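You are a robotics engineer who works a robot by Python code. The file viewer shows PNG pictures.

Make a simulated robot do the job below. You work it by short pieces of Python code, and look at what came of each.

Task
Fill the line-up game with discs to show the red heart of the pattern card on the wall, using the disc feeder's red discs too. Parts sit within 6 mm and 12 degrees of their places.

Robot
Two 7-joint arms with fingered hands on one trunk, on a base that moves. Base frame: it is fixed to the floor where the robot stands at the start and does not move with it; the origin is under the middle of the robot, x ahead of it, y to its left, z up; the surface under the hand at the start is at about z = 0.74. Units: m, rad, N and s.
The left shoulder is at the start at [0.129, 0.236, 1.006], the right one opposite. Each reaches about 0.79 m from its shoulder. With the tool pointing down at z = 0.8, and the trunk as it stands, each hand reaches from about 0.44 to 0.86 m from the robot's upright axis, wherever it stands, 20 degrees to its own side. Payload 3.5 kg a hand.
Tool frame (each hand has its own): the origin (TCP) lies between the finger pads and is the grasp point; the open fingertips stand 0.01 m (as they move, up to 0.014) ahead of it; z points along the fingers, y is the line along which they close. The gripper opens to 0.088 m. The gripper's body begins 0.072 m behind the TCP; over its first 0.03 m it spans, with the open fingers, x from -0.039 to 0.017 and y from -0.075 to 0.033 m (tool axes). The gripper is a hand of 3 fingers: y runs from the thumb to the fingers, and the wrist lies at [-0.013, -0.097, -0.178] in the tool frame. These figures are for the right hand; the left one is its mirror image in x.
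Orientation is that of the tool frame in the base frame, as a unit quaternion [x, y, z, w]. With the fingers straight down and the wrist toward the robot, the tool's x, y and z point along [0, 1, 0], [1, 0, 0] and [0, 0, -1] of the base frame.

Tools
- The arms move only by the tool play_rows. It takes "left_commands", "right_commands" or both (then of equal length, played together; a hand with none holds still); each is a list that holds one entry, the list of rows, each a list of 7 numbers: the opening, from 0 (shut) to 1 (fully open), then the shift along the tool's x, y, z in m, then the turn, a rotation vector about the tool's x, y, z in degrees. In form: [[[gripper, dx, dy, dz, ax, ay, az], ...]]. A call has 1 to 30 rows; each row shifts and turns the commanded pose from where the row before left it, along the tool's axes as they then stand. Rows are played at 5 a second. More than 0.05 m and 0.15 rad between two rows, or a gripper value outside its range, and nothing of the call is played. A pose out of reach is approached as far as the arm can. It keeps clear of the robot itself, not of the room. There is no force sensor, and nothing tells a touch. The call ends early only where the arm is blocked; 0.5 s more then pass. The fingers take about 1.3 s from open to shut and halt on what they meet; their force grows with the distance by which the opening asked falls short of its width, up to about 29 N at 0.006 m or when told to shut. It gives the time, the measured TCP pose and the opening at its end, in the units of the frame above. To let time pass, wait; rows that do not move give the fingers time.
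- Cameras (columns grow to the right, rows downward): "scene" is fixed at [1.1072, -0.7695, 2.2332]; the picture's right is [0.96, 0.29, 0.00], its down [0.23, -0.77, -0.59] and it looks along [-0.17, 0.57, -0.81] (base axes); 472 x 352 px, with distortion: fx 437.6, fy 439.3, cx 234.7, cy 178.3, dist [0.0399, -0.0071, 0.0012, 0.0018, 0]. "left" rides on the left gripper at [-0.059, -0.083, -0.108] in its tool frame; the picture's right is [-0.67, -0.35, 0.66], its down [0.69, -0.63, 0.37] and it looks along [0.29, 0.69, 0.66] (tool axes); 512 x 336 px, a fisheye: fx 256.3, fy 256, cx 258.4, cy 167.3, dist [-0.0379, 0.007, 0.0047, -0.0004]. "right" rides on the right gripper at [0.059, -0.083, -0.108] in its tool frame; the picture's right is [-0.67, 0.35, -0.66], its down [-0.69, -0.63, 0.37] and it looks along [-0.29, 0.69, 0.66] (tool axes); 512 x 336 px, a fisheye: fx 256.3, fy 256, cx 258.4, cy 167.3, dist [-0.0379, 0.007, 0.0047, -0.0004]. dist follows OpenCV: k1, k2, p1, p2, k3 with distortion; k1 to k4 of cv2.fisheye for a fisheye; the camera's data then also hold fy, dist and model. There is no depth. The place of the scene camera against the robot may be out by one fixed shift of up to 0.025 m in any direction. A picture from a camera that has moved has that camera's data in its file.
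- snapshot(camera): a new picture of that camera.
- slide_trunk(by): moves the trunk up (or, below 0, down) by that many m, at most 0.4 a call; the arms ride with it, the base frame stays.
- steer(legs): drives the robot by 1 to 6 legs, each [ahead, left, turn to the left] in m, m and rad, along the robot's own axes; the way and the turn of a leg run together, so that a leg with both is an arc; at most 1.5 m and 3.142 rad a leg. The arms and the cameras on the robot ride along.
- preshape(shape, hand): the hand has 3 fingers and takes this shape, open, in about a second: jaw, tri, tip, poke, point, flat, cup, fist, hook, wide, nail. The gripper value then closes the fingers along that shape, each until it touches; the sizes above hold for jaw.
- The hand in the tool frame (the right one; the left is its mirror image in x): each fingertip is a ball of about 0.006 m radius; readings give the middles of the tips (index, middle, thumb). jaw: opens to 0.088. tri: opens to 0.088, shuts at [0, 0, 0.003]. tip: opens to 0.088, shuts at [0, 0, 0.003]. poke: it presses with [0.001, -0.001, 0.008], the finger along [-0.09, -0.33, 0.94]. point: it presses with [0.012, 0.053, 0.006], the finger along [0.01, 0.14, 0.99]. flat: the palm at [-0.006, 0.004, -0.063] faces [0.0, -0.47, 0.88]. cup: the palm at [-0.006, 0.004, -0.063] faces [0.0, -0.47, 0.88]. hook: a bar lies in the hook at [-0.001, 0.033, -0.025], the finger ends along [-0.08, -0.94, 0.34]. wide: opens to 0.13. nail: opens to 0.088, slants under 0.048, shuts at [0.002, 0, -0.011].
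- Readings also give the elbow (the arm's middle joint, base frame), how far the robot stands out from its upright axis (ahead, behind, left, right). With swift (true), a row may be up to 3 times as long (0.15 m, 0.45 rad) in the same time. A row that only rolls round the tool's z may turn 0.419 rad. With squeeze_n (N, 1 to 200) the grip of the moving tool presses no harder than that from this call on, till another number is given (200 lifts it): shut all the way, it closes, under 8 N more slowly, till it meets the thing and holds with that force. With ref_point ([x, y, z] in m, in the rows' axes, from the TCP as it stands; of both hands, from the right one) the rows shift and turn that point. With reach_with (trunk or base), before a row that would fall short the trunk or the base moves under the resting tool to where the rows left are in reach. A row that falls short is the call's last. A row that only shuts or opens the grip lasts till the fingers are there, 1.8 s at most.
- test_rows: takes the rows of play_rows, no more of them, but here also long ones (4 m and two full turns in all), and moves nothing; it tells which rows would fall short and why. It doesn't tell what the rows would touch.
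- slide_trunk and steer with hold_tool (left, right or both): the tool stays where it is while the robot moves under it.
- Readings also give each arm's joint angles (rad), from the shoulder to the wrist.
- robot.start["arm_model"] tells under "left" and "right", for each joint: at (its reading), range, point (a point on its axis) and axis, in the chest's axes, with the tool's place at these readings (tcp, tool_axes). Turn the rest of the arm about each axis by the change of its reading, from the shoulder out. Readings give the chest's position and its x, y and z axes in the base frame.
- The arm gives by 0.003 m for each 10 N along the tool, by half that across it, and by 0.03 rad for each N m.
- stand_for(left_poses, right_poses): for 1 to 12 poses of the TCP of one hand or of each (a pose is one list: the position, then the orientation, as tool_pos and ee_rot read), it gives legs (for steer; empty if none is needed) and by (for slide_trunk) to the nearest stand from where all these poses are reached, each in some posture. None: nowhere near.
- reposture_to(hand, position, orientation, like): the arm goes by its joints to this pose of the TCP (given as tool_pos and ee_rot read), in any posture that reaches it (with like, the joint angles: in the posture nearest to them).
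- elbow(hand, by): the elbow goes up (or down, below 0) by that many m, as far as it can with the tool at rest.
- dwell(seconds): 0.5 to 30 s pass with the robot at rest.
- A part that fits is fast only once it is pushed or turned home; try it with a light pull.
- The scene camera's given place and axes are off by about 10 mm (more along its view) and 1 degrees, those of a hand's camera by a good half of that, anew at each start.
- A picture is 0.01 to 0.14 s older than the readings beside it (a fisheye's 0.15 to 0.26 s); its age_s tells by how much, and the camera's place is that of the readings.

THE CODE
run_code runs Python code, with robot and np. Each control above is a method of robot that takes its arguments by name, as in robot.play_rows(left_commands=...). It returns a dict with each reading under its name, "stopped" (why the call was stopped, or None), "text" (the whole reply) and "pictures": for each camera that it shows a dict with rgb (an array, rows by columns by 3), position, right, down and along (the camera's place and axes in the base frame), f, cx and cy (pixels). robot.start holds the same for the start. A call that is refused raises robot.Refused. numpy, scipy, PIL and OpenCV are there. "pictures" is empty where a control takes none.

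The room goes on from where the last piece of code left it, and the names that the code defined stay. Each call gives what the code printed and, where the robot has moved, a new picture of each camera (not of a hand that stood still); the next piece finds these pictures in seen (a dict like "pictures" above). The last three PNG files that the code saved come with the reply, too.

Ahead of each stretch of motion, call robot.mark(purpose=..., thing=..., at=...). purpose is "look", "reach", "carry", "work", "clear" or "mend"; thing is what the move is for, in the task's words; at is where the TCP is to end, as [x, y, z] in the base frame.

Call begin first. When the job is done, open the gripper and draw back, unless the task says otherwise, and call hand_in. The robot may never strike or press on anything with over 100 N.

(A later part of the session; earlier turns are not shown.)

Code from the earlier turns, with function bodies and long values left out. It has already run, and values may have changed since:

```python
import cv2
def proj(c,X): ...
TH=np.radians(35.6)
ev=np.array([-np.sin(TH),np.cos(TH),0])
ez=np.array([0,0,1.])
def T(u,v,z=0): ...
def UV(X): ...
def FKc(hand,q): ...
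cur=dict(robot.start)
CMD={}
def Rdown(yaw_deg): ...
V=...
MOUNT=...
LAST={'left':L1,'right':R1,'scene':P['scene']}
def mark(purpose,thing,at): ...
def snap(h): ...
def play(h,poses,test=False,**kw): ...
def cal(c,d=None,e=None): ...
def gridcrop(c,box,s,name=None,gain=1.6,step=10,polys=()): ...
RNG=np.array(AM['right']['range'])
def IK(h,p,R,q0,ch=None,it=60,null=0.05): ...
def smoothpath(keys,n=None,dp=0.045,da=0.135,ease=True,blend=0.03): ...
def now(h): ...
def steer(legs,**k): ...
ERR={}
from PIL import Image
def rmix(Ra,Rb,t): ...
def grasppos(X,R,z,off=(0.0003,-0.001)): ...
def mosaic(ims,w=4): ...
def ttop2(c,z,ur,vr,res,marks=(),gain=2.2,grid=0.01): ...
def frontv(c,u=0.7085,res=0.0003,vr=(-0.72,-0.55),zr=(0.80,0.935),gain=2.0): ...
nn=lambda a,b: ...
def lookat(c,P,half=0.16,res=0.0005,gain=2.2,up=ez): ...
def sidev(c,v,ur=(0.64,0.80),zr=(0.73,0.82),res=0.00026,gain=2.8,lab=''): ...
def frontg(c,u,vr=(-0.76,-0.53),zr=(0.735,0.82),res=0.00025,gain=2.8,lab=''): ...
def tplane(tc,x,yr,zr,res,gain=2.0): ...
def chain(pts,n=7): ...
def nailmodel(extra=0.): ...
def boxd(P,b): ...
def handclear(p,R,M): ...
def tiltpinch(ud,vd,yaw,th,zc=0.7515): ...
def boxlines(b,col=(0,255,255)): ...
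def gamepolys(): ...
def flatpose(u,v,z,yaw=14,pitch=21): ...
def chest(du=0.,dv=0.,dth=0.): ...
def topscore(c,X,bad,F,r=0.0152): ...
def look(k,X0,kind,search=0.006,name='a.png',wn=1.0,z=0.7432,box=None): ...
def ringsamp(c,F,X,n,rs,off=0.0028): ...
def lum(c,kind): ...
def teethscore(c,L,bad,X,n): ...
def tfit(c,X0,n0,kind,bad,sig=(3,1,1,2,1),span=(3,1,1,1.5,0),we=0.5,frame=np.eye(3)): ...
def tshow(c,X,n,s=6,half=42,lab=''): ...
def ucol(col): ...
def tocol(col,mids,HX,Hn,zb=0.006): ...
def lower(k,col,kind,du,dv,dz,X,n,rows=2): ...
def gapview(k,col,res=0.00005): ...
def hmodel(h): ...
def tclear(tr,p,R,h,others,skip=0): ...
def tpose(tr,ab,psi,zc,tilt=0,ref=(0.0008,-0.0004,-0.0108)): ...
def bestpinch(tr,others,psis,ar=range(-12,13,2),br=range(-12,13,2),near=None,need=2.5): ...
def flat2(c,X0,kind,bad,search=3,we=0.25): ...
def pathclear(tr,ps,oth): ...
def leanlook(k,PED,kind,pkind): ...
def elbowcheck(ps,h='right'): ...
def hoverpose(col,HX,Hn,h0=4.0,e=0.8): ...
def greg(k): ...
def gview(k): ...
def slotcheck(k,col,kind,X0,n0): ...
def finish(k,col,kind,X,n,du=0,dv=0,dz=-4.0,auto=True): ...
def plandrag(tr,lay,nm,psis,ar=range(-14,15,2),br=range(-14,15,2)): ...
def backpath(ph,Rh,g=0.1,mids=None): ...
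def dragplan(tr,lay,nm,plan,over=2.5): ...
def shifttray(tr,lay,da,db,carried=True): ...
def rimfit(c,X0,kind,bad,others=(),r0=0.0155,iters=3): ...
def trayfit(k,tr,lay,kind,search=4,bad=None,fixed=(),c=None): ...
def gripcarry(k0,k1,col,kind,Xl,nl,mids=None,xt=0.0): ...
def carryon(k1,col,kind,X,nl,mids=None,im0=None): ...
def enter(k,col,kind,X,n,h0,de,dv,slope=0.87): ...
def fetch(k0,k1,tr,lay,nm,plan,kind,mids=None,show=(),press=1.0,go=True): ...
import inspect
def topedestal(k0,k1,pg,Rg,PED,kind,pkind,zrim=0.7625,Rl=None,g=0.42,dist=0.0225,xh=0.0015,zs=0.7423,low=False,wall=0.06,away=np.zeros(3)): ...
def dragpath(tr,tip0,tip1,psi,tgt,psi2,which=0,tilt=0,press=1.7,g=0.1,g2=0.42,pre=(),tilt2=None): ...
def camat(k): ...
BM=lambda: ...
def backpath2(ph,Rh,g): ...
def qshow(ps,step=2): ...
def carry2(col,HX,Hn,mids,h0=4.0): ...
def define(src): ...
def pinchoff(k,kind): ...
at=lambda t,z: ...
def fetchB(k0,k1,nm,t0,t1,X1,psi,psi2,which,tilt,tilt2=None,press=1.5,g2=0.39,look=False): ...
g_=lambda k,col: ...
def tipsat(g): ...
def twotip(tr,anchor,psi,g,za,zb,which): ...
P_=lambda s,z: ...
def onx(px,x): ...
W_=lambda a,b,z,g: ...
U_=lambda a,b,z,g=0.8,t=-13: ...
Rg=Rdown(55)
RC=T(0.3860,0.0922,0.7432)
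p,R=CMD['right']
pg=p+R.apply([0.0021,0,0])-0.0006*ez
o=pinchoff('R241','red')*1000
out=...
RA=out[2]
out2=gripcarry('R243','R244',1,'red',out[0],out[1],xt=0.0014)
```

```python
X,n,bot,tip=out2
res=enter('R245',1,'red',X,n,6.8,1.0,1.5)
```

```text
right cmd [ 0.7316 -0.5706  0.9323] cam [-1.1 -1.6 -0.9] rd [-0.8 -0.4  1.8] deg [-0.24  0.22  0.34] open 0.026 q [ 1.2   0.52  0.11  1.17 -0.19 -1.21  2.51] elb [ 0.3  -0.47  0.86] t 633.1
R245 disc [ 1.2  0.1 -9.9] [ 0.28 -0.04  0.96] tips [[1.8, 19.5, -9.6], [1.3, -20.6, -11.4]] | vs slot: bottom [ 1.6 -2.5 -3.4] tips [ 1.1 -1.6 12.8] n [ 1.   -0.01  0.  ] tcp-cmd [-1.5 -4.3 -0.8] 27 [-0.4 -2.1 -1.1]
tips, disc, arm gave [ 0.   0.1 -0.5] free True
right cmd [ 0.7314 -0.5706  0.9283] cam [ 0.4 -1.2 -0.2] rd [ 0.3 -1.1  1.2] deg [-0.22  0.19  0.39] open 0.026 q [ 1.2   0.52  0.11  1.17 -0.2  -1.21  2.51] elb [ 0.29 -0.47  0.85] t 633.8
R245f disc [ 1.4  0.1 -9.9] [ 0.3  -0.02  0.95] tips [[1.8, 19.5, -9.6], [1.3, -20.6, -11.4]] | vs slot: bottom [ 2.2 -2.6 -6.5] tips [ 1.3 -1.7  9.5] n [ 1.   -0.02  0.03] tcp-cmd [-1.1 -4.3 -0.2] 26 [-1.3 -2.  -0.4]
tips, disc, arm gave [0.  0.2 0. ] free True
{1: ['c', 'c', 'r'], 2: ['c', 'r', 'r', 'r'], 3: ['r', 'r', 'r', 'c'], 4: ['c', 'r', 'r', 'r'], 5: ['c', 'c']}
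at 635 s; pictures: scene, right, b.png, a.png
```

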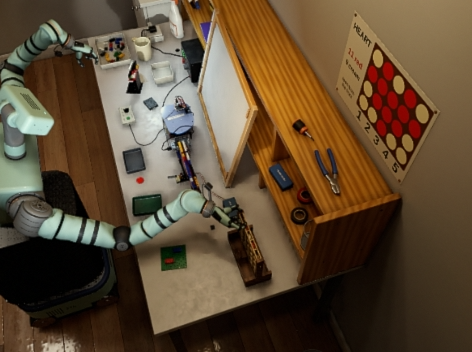

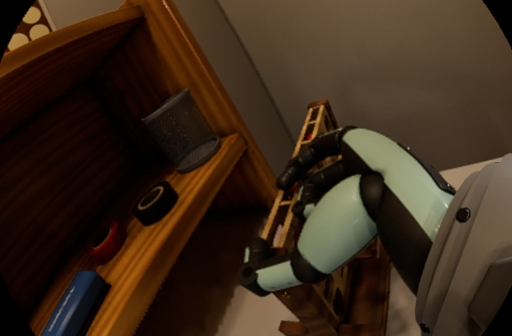

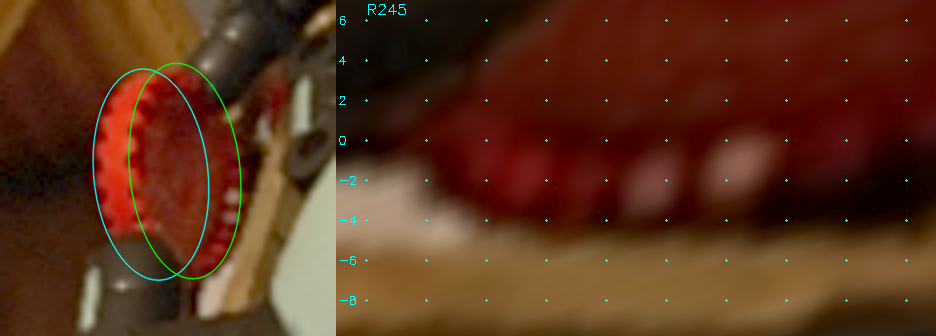

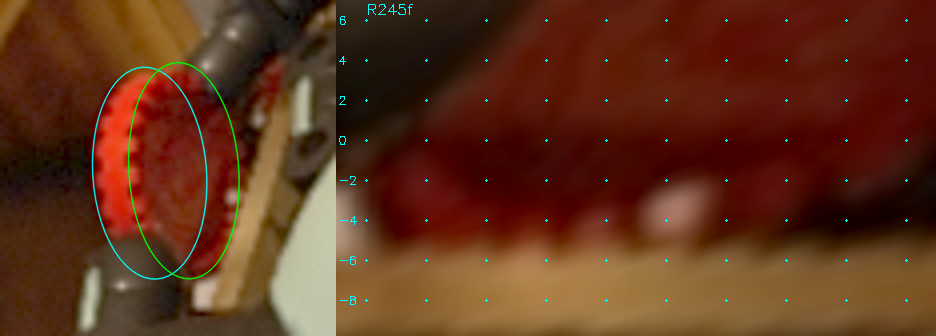

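```python
print([k for k in V if not k.startswith('R')]);print([k for k in V if k.startswith('R')][:40])
s=robot.snapshot(camera='scene')['pictures']['scene']
Image.fromarray(cv2.resize(s['rgb'][0:150,70:230],None,fx=7,fy=7,interpolation=cv2.INTER_CUBIC)).save('a.png')
c=snap('left');V['Lp']=c
Image.fromarray(cv2.resize(np.clip(255*(c['rgb']/255.)**(1/1.6),0,255).astype(np.uint8),None,fx=2,fy=2,interpolation=cv2.INTER_CUBIC)).save('b.png')
print({k:v for k,v in cur.items() if 'base' in k or 'chest' in k or 'trunk' in k or 'stand' in k}, cur.keys())
```

```text
['L0', 'L1', 'S', 'L2', 'L3', 'L4', 'L5', 'L6', 'L7', 'L8', 'L9', 'L10', 'L11', 'S11', 'S12', 'S13', 'L18', 'L19', 'L20', 'L21', 'L22', 'L23', 'L24', 'L25', 'L26', 'S27', 'L28', 'S46', 'S53', 'L89', 'S89', 'S106', 'L106', 'S112']
['R0', 'R1', 'R7', 'R8', 'R9', 'R10', 'R11', 'R12', 'R13', 'R14', 'R15', 'R16', 'R17', 'R18', 'R24', 'R25', 'R26', 'R27', 'R28', 'R29', 'R30', 'R31', 'R32', 'R31b', 'R33', 'R34', 'R35', 'R36', 'R37', 'R38', 'R39', 'R40', 'R41', 'R42', 'R43', 'R44', 'R45', 'R46', 'R47', 'R48']
{'trunk travel left (down, up)': [-0.098, 0.357], 'stands out': [0.813, 0.261, 0.602, 0.491], 'chest position': [0.0737, -0.1222, 1.0054], 'chest axes': [[0.763, 0.5544, -0.3324], [-0.5881, 0.8088, -0.0009], [0.2683, 0.1961, 0.9431]]} dict_keys(['stopped', 'text', 'clock', 'left_tool_pos', 'left_ee_rot', 'left_opening', 'left_shape', 'left_fingertips', 'left_joint angles', 'left_elbow', 'right_tool_pos', 'right_ee_rot', 'right_opening', 'right_shape', 'right_fingertips', 'right_joint angles', 'right_elbow', 'trunk travel left (down, up)', 'robot x, y, heading', 'stands out', 'chest position', 'chest axes', 'pictures', 'arm_model', "left joints allow a turn about the tool's z of", "right joints allow a turn about the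 tool's z of"])
at 636 s; pictures: a.png, b.png
```

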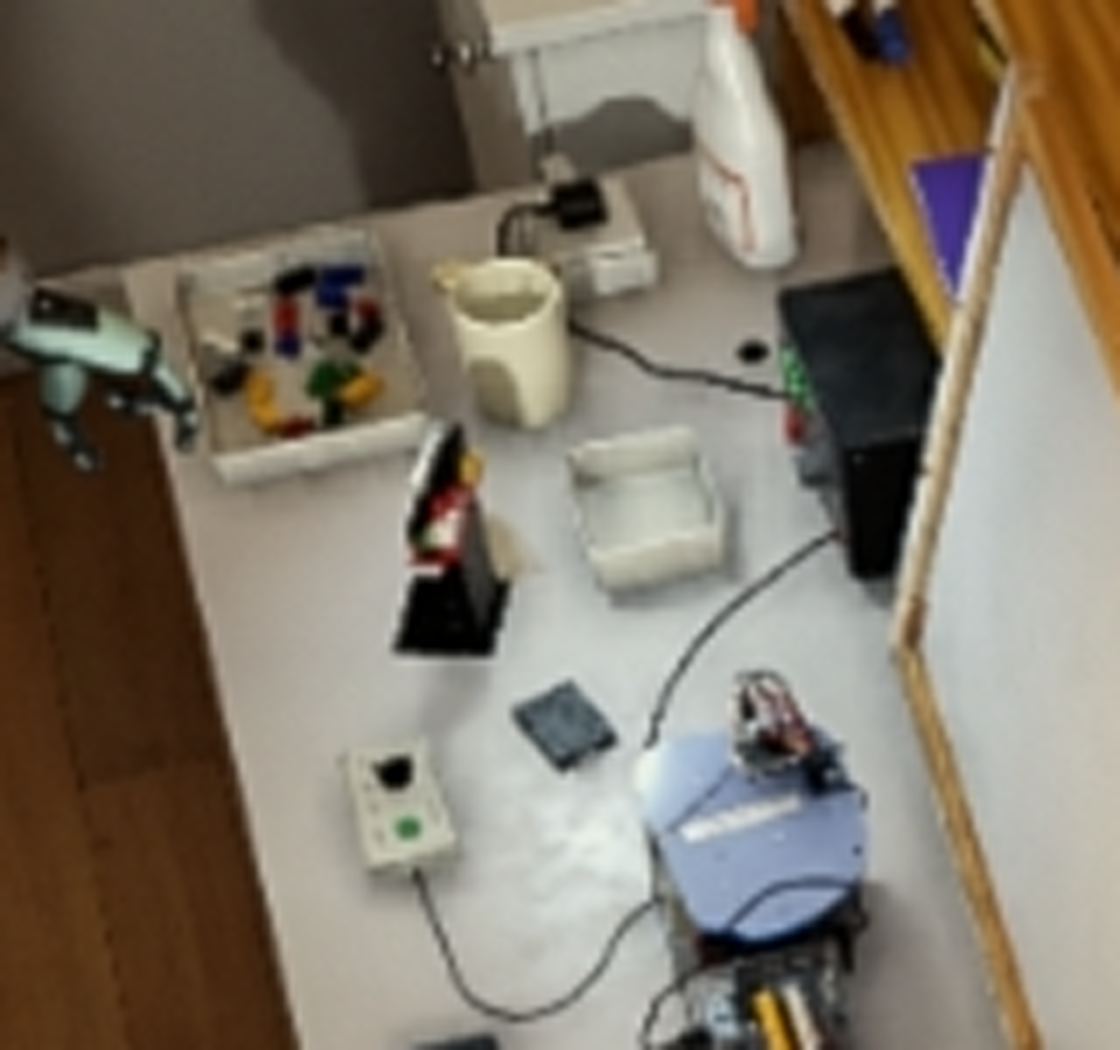

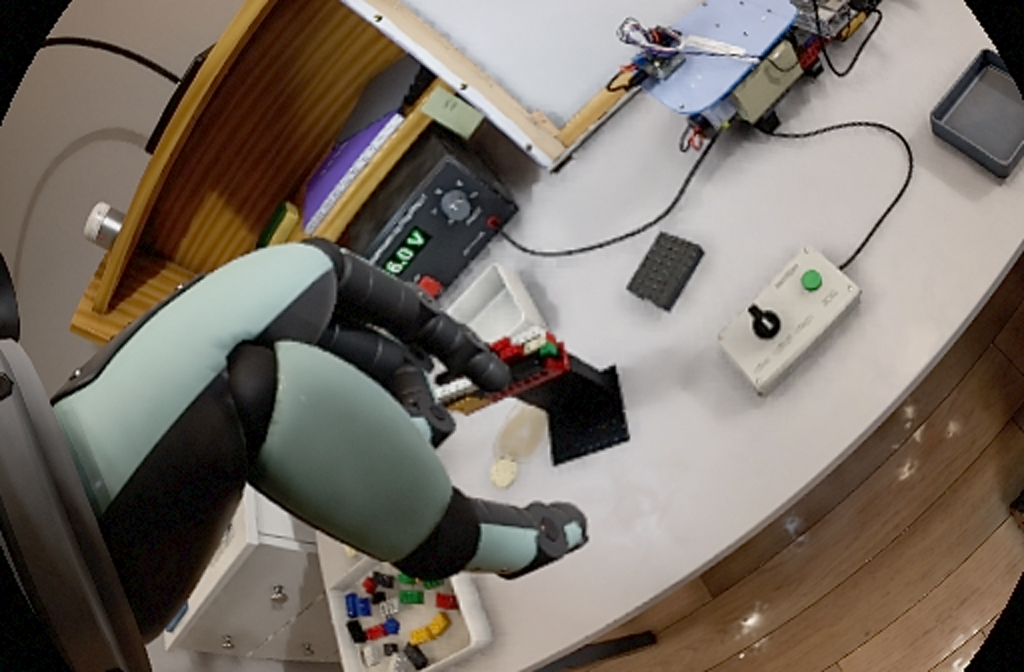

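```python
Ls=[k for k in V if k.startswith('L') and k!='Lp']+['Lp']
for k in Ls:
    c=V[k];print(k,np.round(UV(np.array(c['position'])),2),np.round(proj(c,T(0.58,0.78,0.745))[0]),np.round(proj(c,T(0.513,0.507,0.745))[0]))
ims=[]
for k in Ls:
    im=cv2.resize(np.clip(255*(V[k]['rgb']/255.)**(1/1.5),0,255).astype(np.uint8),(384,252));cv2.putText(im,k,(4,16),0,0.6,(0,255,255),2);ims.append(im)
Image.fromarray(mosaic(ims[:12],4)).save('a.png');Image.fromarray(mosaic(ims[12:],4)).save('b.png')
```

```text
L0 [ 0.37 -0.02  1.14] [202. 478.] [251. 454.]
L1 [0.31 0.2  1.14] [178. 299.] [251. 276.]
L2 [0.39 0.39 1.08] [227. 400.] [327. 315.]
L3 [0.42 0.4  1.03] [212. 410.] [329. 323.]
L4 [0.42 0.4  0.99] [195. 415.] [314. 328.]
L5 [0.42 0.4  0.98] [193. 415.] [312. 328.]
L6 [0.42 0.4  1.01] [207. 412.] [325. 325.]
L7 [0.39 0.18 1.03] [162. 720.] [277. 645.]
L8 [0.39 0.18 1.03] [162. 720.] [277. 645.]
L9 [0.39 0.18 1.03] [162. 720.] [277. 645.]
L10 [0.37 0.22 1.08] [197. 688.] [306. 601.]
L11 [0.41 0.37 1.03] [203. 411.] [310. 334.]
L18 [0.41 0.37 0.97] [178. 416.] [283. 342.]
L19 [0.41 0.37 0.97] [175. 416.] [279. 342.]
L20 [0.41 0.37 0.97] [175. 416.] [279. 342.]
L21 [0.41 0.37 0.98] [177. 416.] [282. 342.]
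L22 [0.39 0.38 0.97] [178. 417.] [285. 342.]
L23 [0.39 0.38 1.  ] [192. 414.] [300. 340.]
L24 [0.32 0.06 1.02] [159. 828.] [249. 754.]
L25 [0.32 0.06 1.02] [159. 827.] [249. 754.]
L26 [0.31 0.09 1.06] [196. 793.] [285. 705.]
L28 [0.26 0.27 1.11] [176. 273.] [252. 237.]
L89 [0.26 0.27 1.11] [176. 273.] [253. 237.]
L106 [0.26 0.27 1.11] [176. 273.] [253. 237.]
Lp [0.25 0.27 1.11] [176. 271.] [253. 235.]
at 636 s; pictures: a.png, b.png
```

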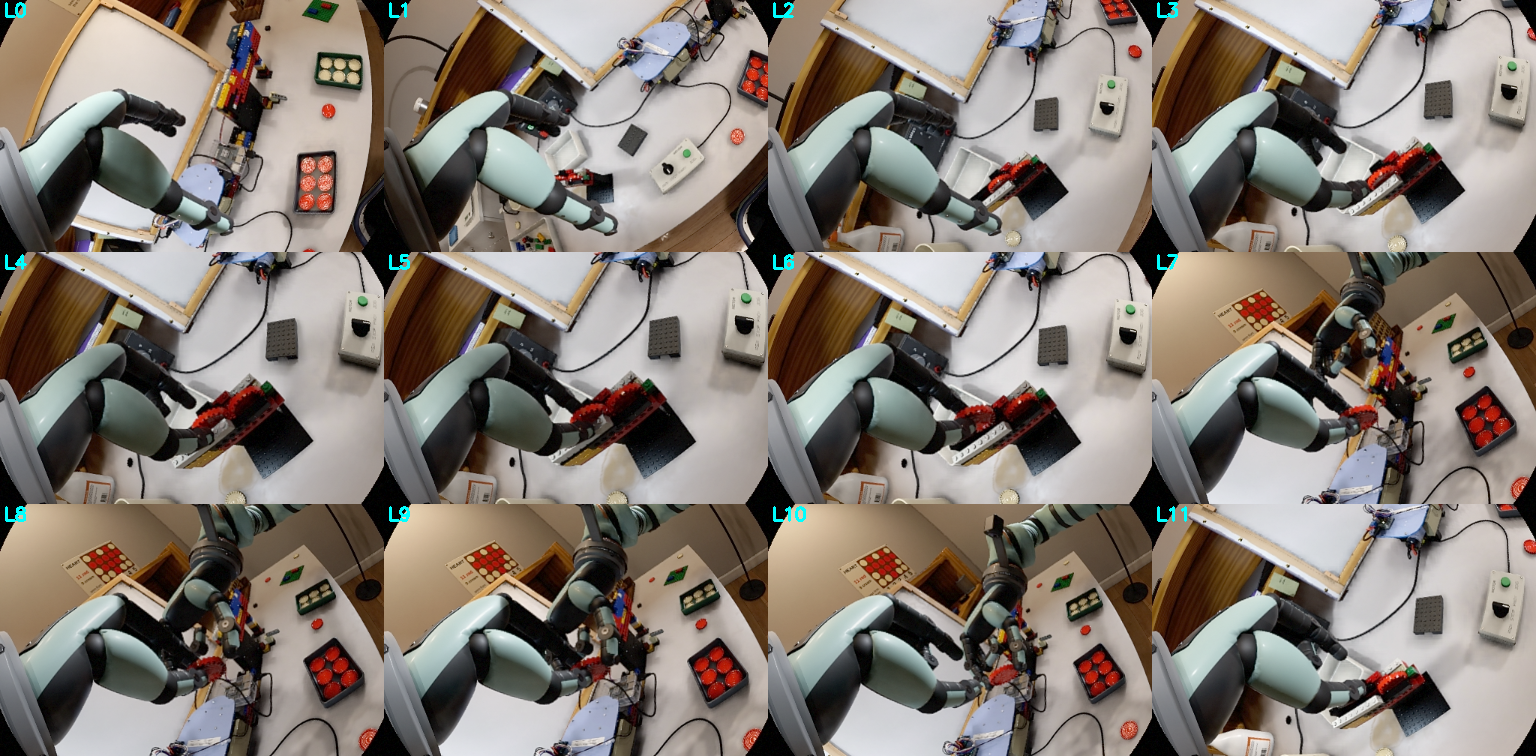

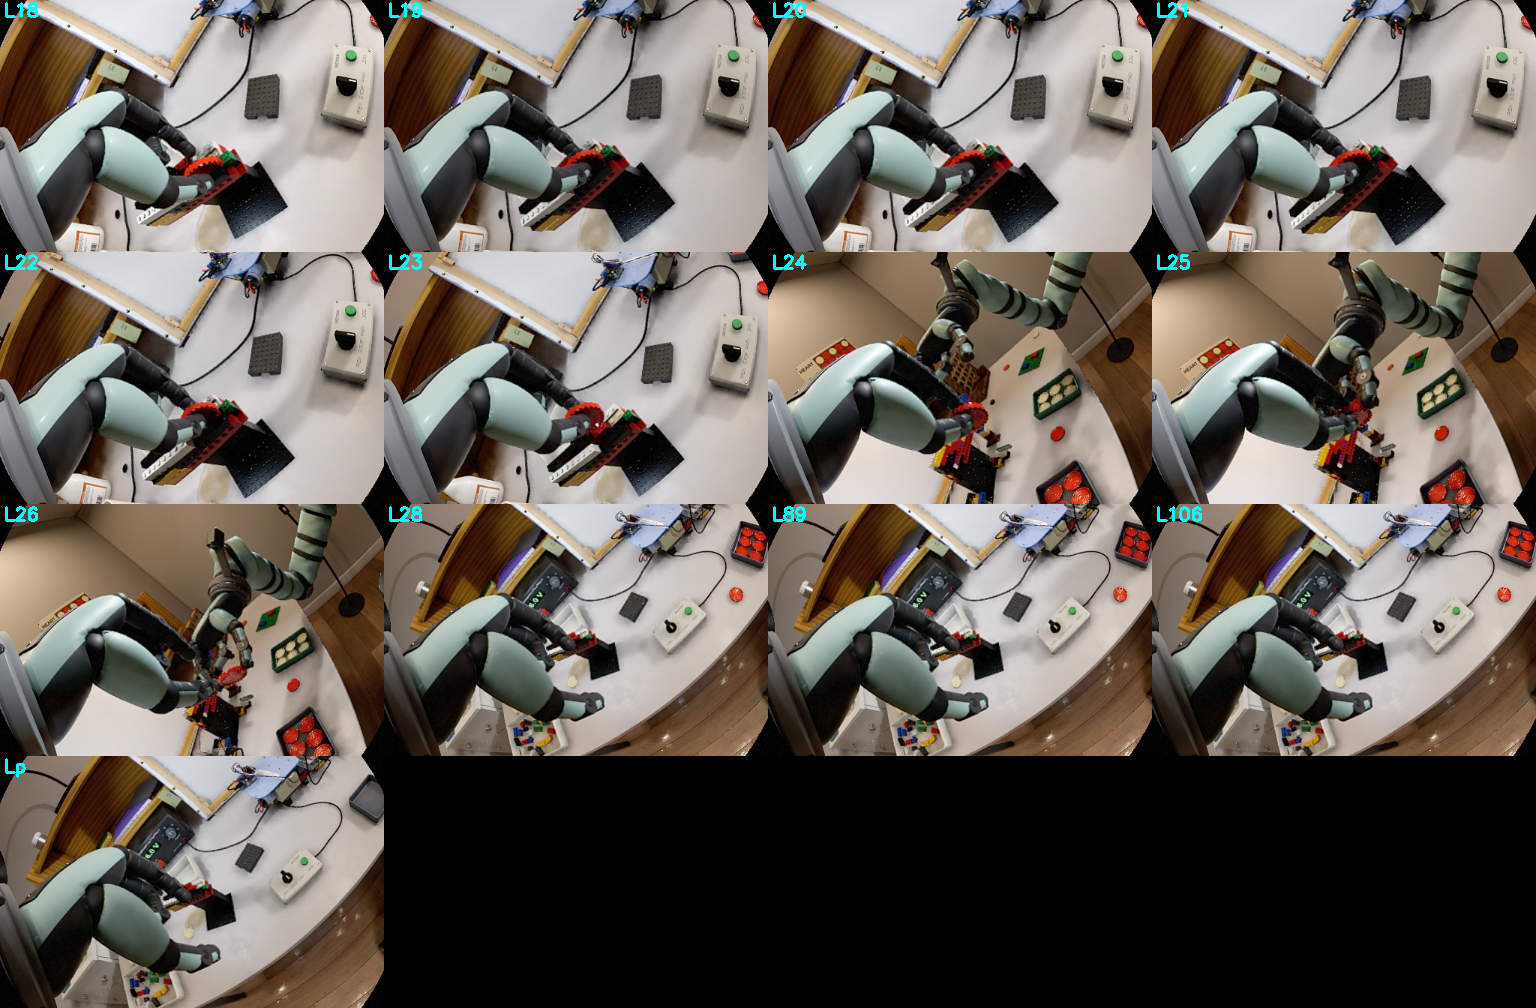

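```python
def cam_(k):
    c=dict(V[k]);c.setdefault('hand','left')
    try: return cal(c)
    except Exception as e: print(k,e);return c
im=[ttop2(cam_(k),0.743,(0.30,0.80),(0.15,0.90),0.001,gain=1.4,grid=0.05) for k in('Lp','L1')]
im.append(ttop2(s,0.743,(0.30,0.80),(0.15,0.90),0.001,gain=1.2,grid=0.05));im.append(ttop2(cam_('L2'),0.743,(0.30,0.80),(0.15,0.90),0.001,gain=1.4,grid=0.05))
Image.fromarray(mosaic(im,2)).save('a.png')
Image.fromarray(np.hstack([gridcrop(V[k],(140,230,260,336),5,None,1.5,step=0) for k in('Lp','L1')])).save('b.png')
print(cur['robot x, y, heading'],UV(np.r_[cur['robot x, y, heading'][:2],0]),np.degrees(TH),cur['stands out'])
```

```text
[0.0134, -0.1667, 0.625] [-0.08614435 -0.14334434  0.        ] 35.6 [0.813, 0.261, 0.602, 0.491]
at 636 s; pictures: a.png, b.png
```

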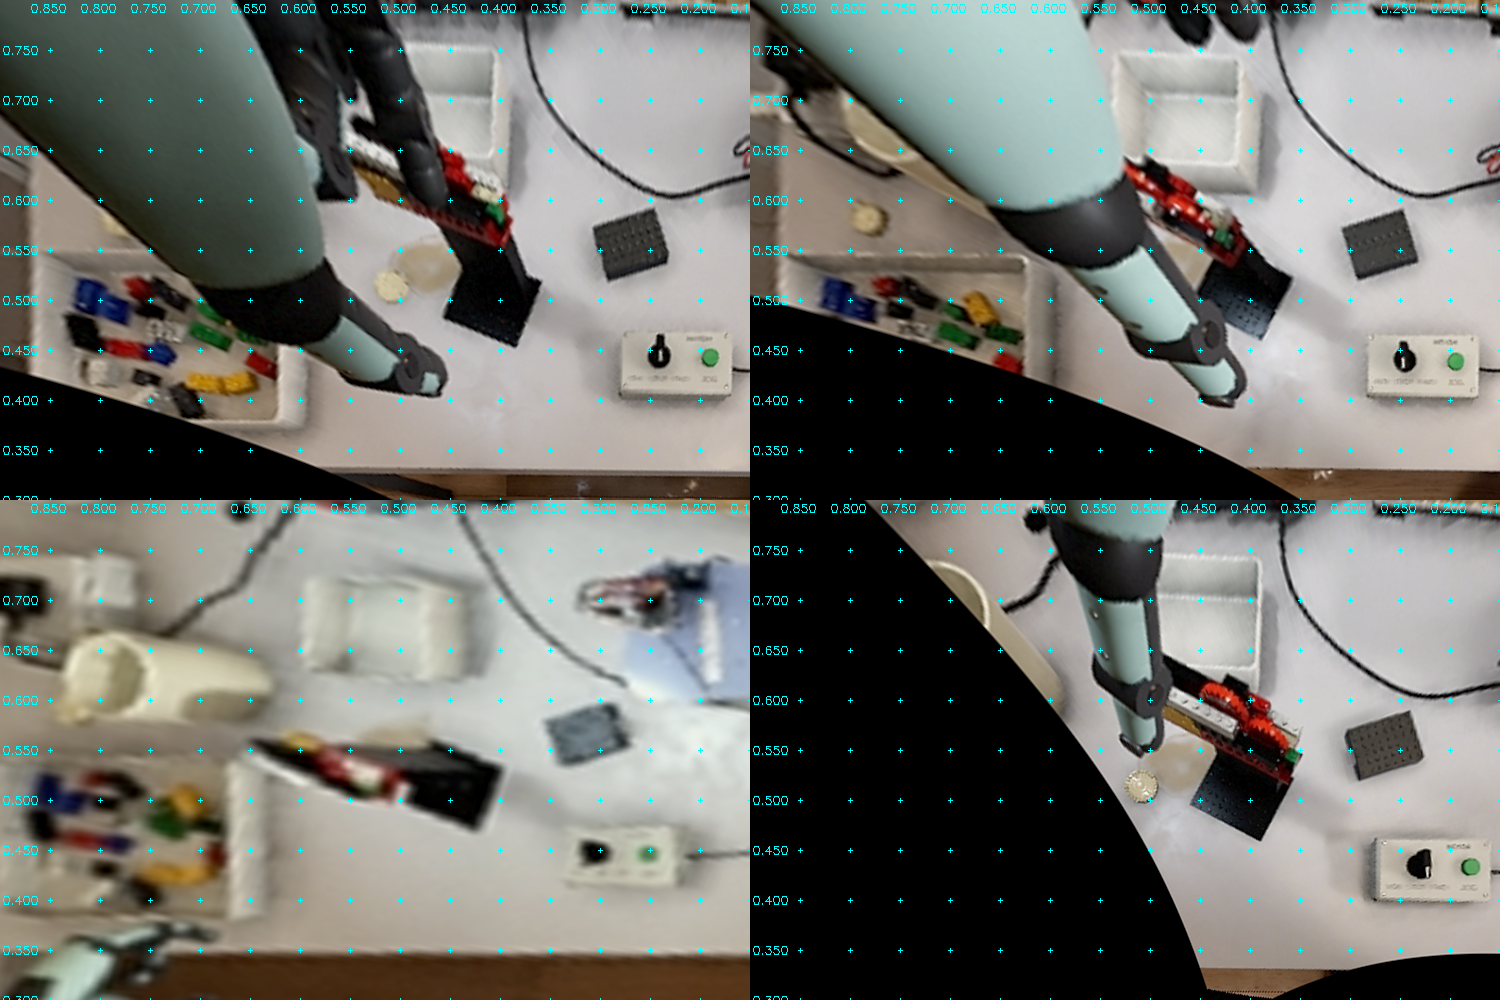

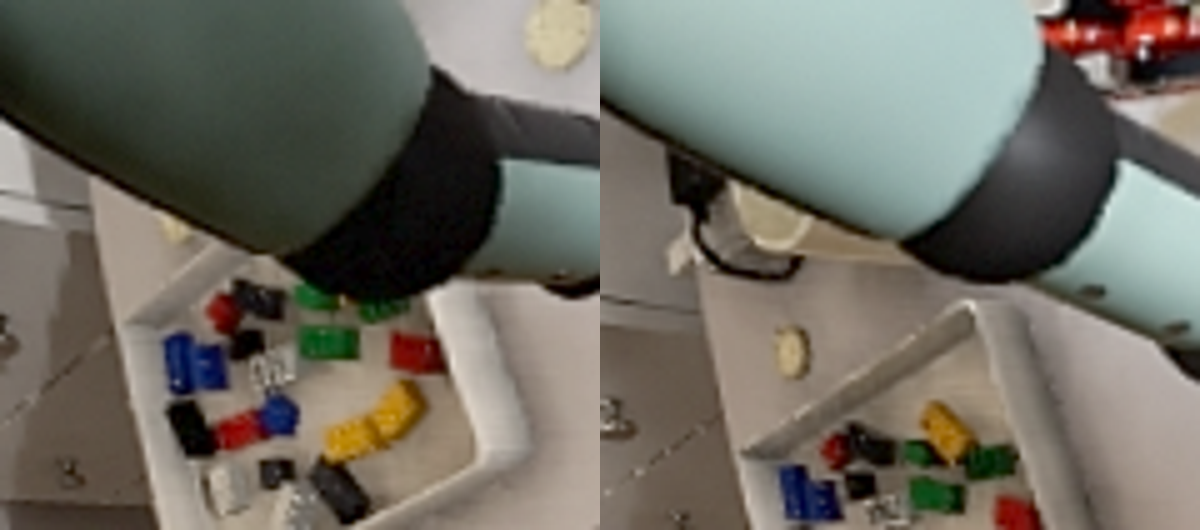

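```python
print(MOUNT['left'],MOUNT['right'])
q0=np.array(cur['left_joint angles']);print(q0)
for dv in(0.36,0.42,0.48):
    q=q0.copy();o=[]
    for (u,v,z,yaw) in[(0.5,0.74,0.9,30),(0.582,0.781,0.734,42),(0.42,0.52,0.734,25),(0.513,0.508,0.734,25),(0.42,0.3,0.8,0),(0.385,0.10,0.734,-20),(0.385,0.08,0.742,0),(0.385,0.08,0.742,20)]:
        q,e,a,pts=IK('left',T(u,v-dv,z),Rdown(yaw),q,None,it=60);o.append((round(e*1000),round(np.degrees(a)),round(q[3],2),round(np.minimum(q-RNG[:,0],RNG[:,1]-q).min(),2),np.round(UV(pts[3])+[0,dv,0],2).tolist()))
    print(dv,o)
```

```text
(array([-0.0587, -0.083 , -0.1077]), Rotation.from_matrix(array([[-0.67038097,  0.68493285,  0.2854056 ],
                            [-0.34713338, -0.62944169,  0.69519895],
                            [ 0.65581078,  0.36697433,  0.65972878]]))) (array([ 0.0587, -0.083 , -0.1077]), Rotation.from_matrix(array([[-0.67038097, -0.68493285, -0.2854056 ],
                            [ 0.34713338, -0.62944169,  0.69519895],
                            [-0.65581078,  0.36697433,  0.65972878]])))
[-0.152  1.51   1.161  1.95   2.234 -1.943  0.929]
0.36 [(0, 0, np.float64(1.48), np.float64(0.36), [0.13, 0.7, 1.14]), (94, 11, np.float64(0.77), np.float64(0.02), [0.23, 0.65, 1.07]), (0, 0, np.float64(2.14), np.float64(0.1), [0.21, 0.65, 1.12]), (20, 3, np.float64(1.74), np.float64(0.02), [0.23, 0.64, 1.08]), (94, 13, np.float64(2.12), np.float64(0.02), [0.23, 0.64, 1.09]), (330, 42, np.float64(2.17), np.float64(0.02), [0.24, 0.64, 1.09]), (381, 48, np.float64(2.17), np.float64(0.02), [0.24, 0.64, 1.09]), (379, 37, np.float64(2.09), np.float64(0.02), [0.23, 0.63, 1.11])]
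0.42 [(0, 0, np.float64(1.64), np.float64(0.33), [0.14, 0.75, 1.15]), (61, 7, np.float64(1.0), np.float64(0.02), [0.23, 0.71, 1.07]), (7, 1, np.float64(2.14), np.float64(0.02), [0.23, 0.7, 1.09]), (72, 9, np.float64(1.75), np.float64(0.02), [0.24, 0.7, 1.08]), (168, 22, np.float64(2.09), np.float64(0.02), [0.23, 0.7, 1.09]), (404, 53, np.float64(2.17), np.float64(0.02), [0.24, 0.7, 1.09]), (438, 51, np.float64(2.13), np.float64(0.02), [0.23, 0.69, 1.1]), (433, 40, np.float64(2.06), np.float64(0.02), [0.23, 0.69, 1.12])]
0.48 [(0, 0, np.float64(1.74), np.float64(0.26), [0.15, 0.8, 1.16]), (58, 6, np.float64(1.16), np.float64(0.02), [0.23, 0.77, 1.07]), (63, 9, np.float64(2.11), np.float64(0.02), [0.24, 0.76, 1.08]), (131, 15, np.float64(1.77), np.float64(0.02), [0.24, 0.76, 1.08]), (240, 32, np.float64(2.07), np.float64(0.02), [0.23, 0.75, 1.1]), (476, 64, np.float64(2.18), np.float64(0.02), [0.24, 0.76, 1.09]), (494, 54, np.float64(2.1), np.float64(0.02), [0.23, 0.75, 1.11]), (487, 43, np.float64(2.03), np.float64(0.02), [0.22, 0.75, 1.13])]
at 636 s; pictures: none, as the robot has not moved
```

```python
am=robot.start['arm_model'];print(am['left'].keys() if isinstance(am['left'],dict) else type(am['left']))
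for h in('left','right'):
    J=am[h]['joints'] if 'joints' in am[h] else am[h];print(h,J)
print(np.round(UV(CMD['left'][0]),3),np.round([UV(CMD['left'][1].apply(e)) for e in np.eye(3)],2),ERR['left'][-3:])
```

```text
dict_keys(['at', 'range', 'point', 'axis', 'slides', 'tcp', 'tool_axes'])
left {'at': [1.37497, 1.87134, -0.19635, 2.40122, 2.42863, -1.90764, 1.71025], 'range': [[-1.15192, 2.96706], [-0.40143, 2.56563], [-2.56563, 2.56563], [0.03491, 2.51327], [-2.86234, 2.86234], [-2.86234, 2.86234], [-3.00197, 3.00197]], 'point': [[0.036, 0.1724, 0.0004], [0.0555, 0.235, 0.0158], [0.0553, 0.3213, 0.0426], [0.0659, 0.5147, 0.1306], [0.0974, 0.4461, 0.1897], [0.1474, 0.2732, 0.2632], [0.1931, 0.2733, 0.2326]], 'axis': [[0.0013, -0.9552, -0.2961], [0.1912, -0.2904, 0.9376], [0.0018, -0.9551, -0.2962], [0.9254, 0.1139, -0.3615], [-0.257, 0.8895, -0.3777], [-0.8925, 0.1197, -0.435], [-0.8315, -0.0017, 0.5556]], 'slides': [False, False, False, False, False, False, False], 'tcp': [0.2975, 0.2609, 0.1272], 'tool_axes': [[-0.0013, 1.0, 0.0012], [0.9441, 0.0008, 0.3297], [0.3297, 0.0015, -0.9441]]}
right {'at': [2.64051, 1.21946, -1.3542, 1.92999, 2.48483, -2.05041, 1.98618], 'range': [[-1.15192, 2.96706], [-0.40143, 2.56563], [-2.56563, 2.56563], [0.03491, 2.51327], [-2.86234, 2.86234], [-2.86234, 2.86234], [-3.00197, 3.00197]], 'point': [[0.0361, -0.1737, 0.0002], [0.0455, -0.23, 0.0359], [0.0716, -0.2845, 0.1031], [0.1377, -0.3886, 0.2765], [0.1537, -0.3092, 0.3278], [0.1672, -0.1229, 0.3817], [0.2129, -0.1228, 0.3511]], 'axis': [[-0.0009, -0.9555, 0.2949], [0.8787, -0.1415, -0.4559], [0.2887, -0.603, 0.7437], [-0.9399, -0.0306, 0.3401], [0.0692, 0.9583, 0.2774], [0.856, 0.3499, 0.3806], [0.8312, 0.0009, -0.556]], 'slides': [False, False, False, False, False, False, False],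 'tcp': [0.3172, -0.11, 0.2457], 'tool_axes': [[-0.0008, 1.0, 0.0004], [0.9443, 0.0006, 0.3292], [0.3292, 0.0007, -0.9443]]}
[0.338 0.334 0.999] [[ 0.    1.   -0.01]
 [ 1.   -0.    0.  ]
 [ 0.   -0.01 -1.  ]] []
at 636 s; pictures: none, as the robot has not moved
```

```python
for dv in(0.36,0.42,0.48):
    q=np.array([1.1,0.8,-0.7,2.1,1.3,-1.8,1.4]);print(dv)
    for (u,v,z,yaw) in[(0.338,0.334+dv,0.999,0),(0.5,0.74,0.9,30),(0.582,0.781,0.734,42),(0.42,0.52,0.734,20),(0.513,0.508,0.734,20),(0.42,0.3,0.8,0),(0.385,0.10,0.734,-20),(0.385,0.08,0.742,0),(0.385,0.08,0.742,20)]:
        q,e,a,pts=IK('left',T(u,v-dv,z),Rdown(yaw),q,None,it=60);print('  ',(u,round(v,2),z,yaw),round(e*1000),round(np.degrees(a)),np.round(q,2),np.round(UV(pts[3])+[0,dv,0],2).tolist())
```

```text
0.36
   (0.338, 0.69, 0.999, 0) 0 0 [-0.08  1.5   1.1   1.94  2.23 -1.98  0.94] [0.02, 0.76, 1.0]
   (0.5, 0.74, 0.9, 30) 0 0 [-0.35  2.21  0.42  1.49  1.91 -0.93  1.09] [0.13, 0.7, 1.14]
   (0.582, 0.78, 0.734, 42) 94 11 [-1.13  2.55  0.61  0.77  2.33 -0.55  0.92] [0.23, 0.65, 1.07]
   (0.42, 0.52, 0.734, 20) 0 0 [-0.84  2.44  0.7   2.15  1.02 -1.02  2.32] [0.2, 0.66, 1.12]
   (0.513, 0.51, 0.734, 20) 15 2 [-1.07  2.55  1.    1.74  1.22 -0.95  2.  ] [0.23, 0.64, 1.08]
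   (0.42, 0.3, 0.8, 0) 94 13 [-1.08  2.55  1.42  2.12  1.4  -1.46  2.2 ] [0.23, 0.64, 1.09]
   (0.385, 0.1, 0.734, -20) 330 42 [-1.13  2.55  1.46  2.17  1.28 -1.67  2.47] [0.24, 0.64, 1.09]
   (0.385, 0.08, 0.742, 0) 381 48 [-1.12  2.55  1.49  2.17  1.68 -2.05  2.98] [0.24, 0.64, 1.09]
   (0.385, 0.08, 0.742, 20) 379 37 [-0.98  2.55  1.38  2.09  1.87 -1.92  2.98] [0.23, 0.63, 1.11]
0.42
   (0.338, 0.75, 0.999, 0) 0 0 [-0.08  1.5   1.1   1.94  2.23 -1.98  0.94] [0.02, 0.82, 1.0]
   (0.5, 0.74, 0.9, 30) 0 0 [-0.33  2.25  0.47  1.64  1.82 -1.    1.35] [0.14, 0.75, 1.15]
   (0.582, 0.78, 0.734, 42) 61 7 [-1.13  2.55  0.76  1.    1.85 -0.66  1.39] [0.23, 0.71, 1.07]
   (0.42, 0.52, 0.734, 20) 3 0 [-0.98  2.55  0.94  2.15  1.14 -1.22  2.42] [0.23, 0.7, 1.1]
   (0.513, 0.51, 0.734, 20) 62 7 [-1.13  2.55  1.17  1.76  1.26 -1.15  2.11] [0.24, 0.7, 1.08]
   (0.42, 0.3, 0.8, 0) 168 22 [-1.09  2.55  1.48  2.09  1.47 -1.6   2.35] [0.23, 0.7, 1.09]
   (0.385, 0.1, 0.734, -20) 404 53 [-1.13  2.55  1.5   2.17  1.4  -1.86  2.68] [0.24, 0.7, 1.09]
   (0.385, 0.08, 0.742, 0) 438 51 [-1.04  2.55  1.47  2.13  1.76 -2.02  2.98] [0.23, 0.69, 1.1]
   (0.385, 0.08, 0.742, 20) 433 40 [-0.91  2.55  1.36  2.06  1.9  -1.86  2.98] [0.23, 0.69, 1.12]
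0.48
   (0.338, 0.81, 0.999, 0) 0 0 [-0.08  1.5   1.1   1.94  2.23 -1.98  0.94] [0.02, 0.88, 1.0]
   (0.5, 0.74, 0.9, 30) 0 0 [-0.38  2.32  0.59  1.74  1.78 -1.09  1.57] [0.15, 0.79, 1.16]
   (0.582, 0.78, 0.734, 42) 58 6 [-1.13  2.55  0.9   1.16  1.63 -0.82  1.68] [0.23, 0.77, 1.07]
   (0.42, 0.52, 0.734, 20) 53 7 [-1.13  2.55  1.21  2.12  1.26 -1.46  2.51] [0.24, 0.76, 1.08]
   (0.513, 0.51, 0.734, 20) 122 14 [-1.13  2.55  1.25  1.77  1.31 -1.29  2.24] [0.24, 0.76, 1.08]
   (0.42, 0.3, 0.8, 0) 240 32 [-1.06  2.55  1.5   2.07  1.54 -1.7   2.51] [0.23, 0.75, 1.1]
   (0.385, 0.1, 0.734, -20) 476 64 [-1.13  2.55  1.52  2.18  1.55 -2.04  2.93] [0.24, 0.76, 1.09]
   (0.385, 0.08, 0.742, 0) 494 54 [-0.97  2.55  1.45  2.1   1.81 -1.96  2.98] [0.23, 0.75, 1.11]
   (0.385, 0.08, 0.742, 20) 487 43 [-0.86  2.55  1.35  2.03  1.93 -1.8   2.98] [0.22, 0.75, 1.13]
at 636 s; pictures: none, as the robot has not moved
```

```python
qr=np.array([1.15,0.6,-0.89,2.09,1.18,-2.15,1.96]);pr,Rr,ptr,_=FKc('right',qr);print(np.round(pr,3),np.round(ptr[[3,5]],3))
pl_,Rl_,ptl,_=FKc('left',qr);print(np.round(pl_,3),np.round(ptl[[3,5]],3))
rng=np.random.default_rng(0);sol=[]
for i in range(40):
    q,e,a,pts=IK('left',T(0.42,0.52-0.42,0.734),Rdown(10),RNG[:,0]+rng.random(7)*(RNG[:,1]-RNG[:,0]),None,it=80)
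    if e<0.001 and a<0.01: sol.append(np.r_[q,UV(pts[3])])
print(np.round(np.array(sorted(sol,key=lambda s:s[0])),2))
```

```text
[ 0.5   -0.04  -0.106] [[ 0.331 -0.333 -0.067]
 [ 0.351 -0.063  0.03 ]]
[ 0.5    0.039 -0.106] [[ 0.331  0.332 -0.066]
 [ 0.351  0.062  0.03 ]]
[[-0.93  2.52  0.86  2.16  1.01 -1.05  2.26  0.22  0.28  1.11]
 [-0.92  2.53  0.85  2.16  1.01 -1.05  2.27  0.22  0.28  1.11]
 [-0.92  2.53  0.85  2.16  1.01 -1.04  2.27  0.22  0.28  1.11]
 [-0.92  2.53  0.84  2.16  1.01 -1.04  2.27  0.22  0.28  1.11]
 [-0.88  2.55  0.8   2.16 -2.69  1.02 -1.39  0.23  0.28  1.12]
 [ 0.55  0.27  0.02  2.27  0.92 -2.34  1.23  0.13  0.16  0.71]
 [ 0.55  0.42 -0.05  2.27  1.01 -2.31  1.37  0.13  0.2   0.73]
 [ 0.55  0.2   0.06  2.27  0.87 -2.34  1.15  0.12  0.14  0.71]
 [ 0.58 -0.02  0.18  2.27  0.7  -2.31  0.9   0.12  0.08  0.71]
 [ 0.58  0.66 -0.19  2.27  1.1  -2.21  1.55  0.14  0.26  0.76]
 [ 0.59 -0.09  0.23  2.27  0.63 -2.29  0.8   0.12  0.06  0.71]
 [ 0.6  -0.11  0.24  2.27  0.61 -2.28  0.78  0.12  0.05  0.71]
 [ 0.6  -0.14  0.26  2.27  2.08  2.27  2.24  0.12  0.04  0.71]
 [ 0.62  0.83 -0.3   2.27  2.84  2.1  -2.92  0.15  0.29  0.8 ]
 [ 0.63  0.84 -0.31  2.27  1.15 -2.09  1.67  0.15  0.3   0.8 ]
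 [ 1.3   1.39 -1.24  2.3   1.11 -1.53  2.05  0.21  0.35  0.99]
 [ 1.71  1.41 -1.73  2.3   1.04 -1.36  2.17  0.23  0.33  1.04]
 [ 1.78  1.4  -1.81  2.3   1.02 -1.33  2.19  0.23  0.33  1.05]]
at 636 s; pictures: none, as the robot has not moved
```

```python
for dv in(0.38,0.44):
    q=np.array([0.9,0.9,-0.6,1.6,1.3,-1.6,1.4]);print(dv)
    for (u,v,z,yaw) in[(0.582,0.781,0.734,42),(0.56,0.76,0.85,42),(0.42,0.52,0.734,20),(0.513,0.508,0.734,20),(0.42,0.3,0.8,0),(0.385,0.10,0.734,-20),(0.385,0.08,0.742,0),(0.385,0.08,0.742,20)]:
        q,e,a,pts=IK('left',T(u,v-dv,z),Rdown(yaw),q,None,it=40,null=0.01);print('  ',(u,round(v,2),z,yaw),round(e*1000),round(np.degrees(a)),np.round(q,2),np.round(UV(pts[3])+[0,dv,0],2).tolist())
p0,R0,g0=now('right');Rm=Rdown(5);pt=T(0.39,-0.50,0.90)
keys=[(p0,R0,g0),(p0+T(-0.008,0,0.012),R0,g0),(p0+T(-0.06,0,0.015),rmix(R0,Rm,0.15),g0),(T(0.53,-0.54,0.925),rmix(R0,Rm,0.6),0.42),(pt,Rm,0.42)]
psR=smoothpath(keys,blend=0.04,da=0.14);print(len(psR));elbowcheck(psR);print(play('right',psR,test=True))
```

```text
0.38
   (0.582, 0.78, 0.734, 42) 0 0 [ 1.01  1.11 -0.42  1.09  1.1  -1.38  1.23] [0.22, 0.71, 0.91]
   (0.56, 0.76, 0.85, 42) 0 0 [ 1.07  1.27 -0.34  1.34  1.34 -1.74  1.4 ] [0.2, 0.73, 0.95]
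   (0.42, 0.52, 0.734, 20) 0 0 [ 0.73  1.19 -0.53  2.27  1.19 -1.9   1.96] [0.16, 0.73, 0.89]
   (0.513, 0.51, 0.734, 20) 0 0 [ 0.96  1.01 -0.59  1.9   1.15 -1.83  1.76] [0.22, 0.69, 0.87]
   (0.42, 0.3, 0.8, 0) 0 0 [ 1.31  0.69 -0.87  2.18  1.52 -2.38  2.26] [0.3, 0.58, 0.88]
   (0.385, 0.1, 0.734, -20) 0 0 [ 1.37  0.16 -1.09  1.73  1.08 -2.02  1.87] [0.3, 0.42, 0.85]
   (0.385, 0.08, 0.742, 0) 0 0 [ 1.39 -0.03 -1.04  1.55  1.16 -2.37  2.31] [0.28, 0.37, 0.84]
   (0.385, 0.08, 0.742, 20) 0 0 [ 1.3  -0.22 -0.9   1.38  1.2  -2.78  2.73] [0.24, 0.33, 0.83]
0.44
   (0.582, 0.78, 0.734, 42) 0 0 [ 1.    1.09 -0.47  1.27  1.09 -1.52  1.45] [0.22, 0.76, 0.9]
   (0.56, 0.76, 0.85, 42) 0 0 [ 1.1   1.23 -0.39  1.49  1.37 -1.89  1.62] [0.21, 0.78, 0.95]
   (0.42, 0.52, 0.734, 20) 0 0 [ 0.91  1.04 -0.7   2.27  1.26 -2.14  2.19] [0.2, 0.76, 0.87]
   (0.513, 0.51, 0.734, 20) 0 0 [ 1.07  0.89 -0.71  1.9   1.17 -1.97  1.93] [0.25, 0.71, 0.87]
   (0.42, 0.3, 0.8, 0) 0 0 [ 1.4   0.51 -0.94  2.04  1.53 -2.46  2.36] [0.32, 0.58, 0.88]
   (0.385, 0.1, 0.734, -20) 0 0 [ 1.48 -0.   -1.12  1.49  1.04 -1.92  1.85] [0.29, 0.43, 0.87]
   (0.385, 0.08, 0.742, 0) 0 0 [ 1.53 -0.19 -1.07  1.26  1.09 -2.18  2.23] [0.27, 0.38, 0.88]
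   (0.385, 0.08, 0.742, 20) 0 0 [ 1.55 -0.34 -0.98  1.03  1.14 -2.42  2.6 ] [0.25, 0.34, 0.88]
16
arm axis to table 0.109 at row 1 [ 0.27 -0.49  0.83] end elbow [ 0.1  -0.67  0.93] miss 0.0000 joint room 0.27
every row is in reach
right fingertips at the last pose, as now bent (base frame): [[0.628, -0.163, 0.913], [0.611, -0.188, 0.942], [0.588, -0.199, 0.914]]
at 636 s; pictures: scene
```

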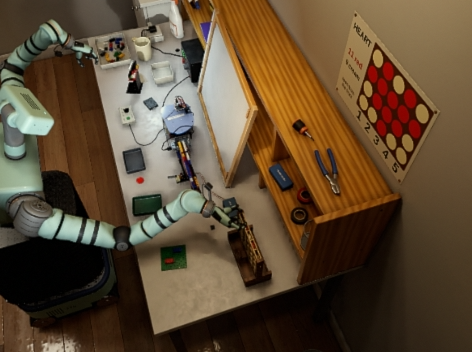

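```python
mark('clear','right hand, back from the line-up game',pt);play('right',psR);V['R246']=LAST['right']
Image.fromarray(frontv(camat('R246'),res=0.0003,vr=(-0.76,-0.53),zr=(0.77,0.935))).save('a.png')
HOME=np.array(cur['robot x, y, heading'])
mark('reach','far cream discs on the table',CMD['left'][0]+0.37*ev)
steer([[0,0.37,0]]);V['L29']=LAST['left'];V['R247']=LAST['right']
Image.fromarray(ttop2(cam_('L29'),0.743,(0.30,0.80),(0.35,0.95),0.0006,gain=1.4,grid=0.05)).save('b.png')
```

```text
right cmd [ 0.39 -0.5   0.9 ] cam [-1.6 -4.3  0.1] rd [-0.7 -2.7  2. ] deg [-0.19  0.1   0.31] open 0.0385 q [ 0.39  1.33  0.44  2.24  1.9  -1.92  1.18] elb [ 0.1  -0.67  0.93] t 640.0
left cmd [0.3314 0.7109 0.9987] cam [ 1.8 -9.4  1.6] rd [ 2.7 -9.4  2. ] deg [ 0.24  0.08 -0.42] open 0.0431 q [-0.15  1.51  1.15  1.95  2.23 -1.93  0.92] elb [0.01 0.77 1.  ] t 642.4
   reading [ 2.7 -9.4  2. ]
right cmd [ 0.3923 -0.1222  0.9   ] cam [ -6.  -10.9  -0.4] rd [-3.8 -8.8  1. ] deg [-0.03  0.12 -0.21] open 0.0385 q [ 0.39  1.33  0.44  2.24  1.9  -1.92  1.18] elb [ 0.09 -0.3   0.93] t 642.4
   reading [-3.8 -8.8  1. ]
base [-0.0874  0.2297  0.    ] 0.7828199908072763 None
at 642 s; pictures: scene, right, left, a.png, b.png
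```

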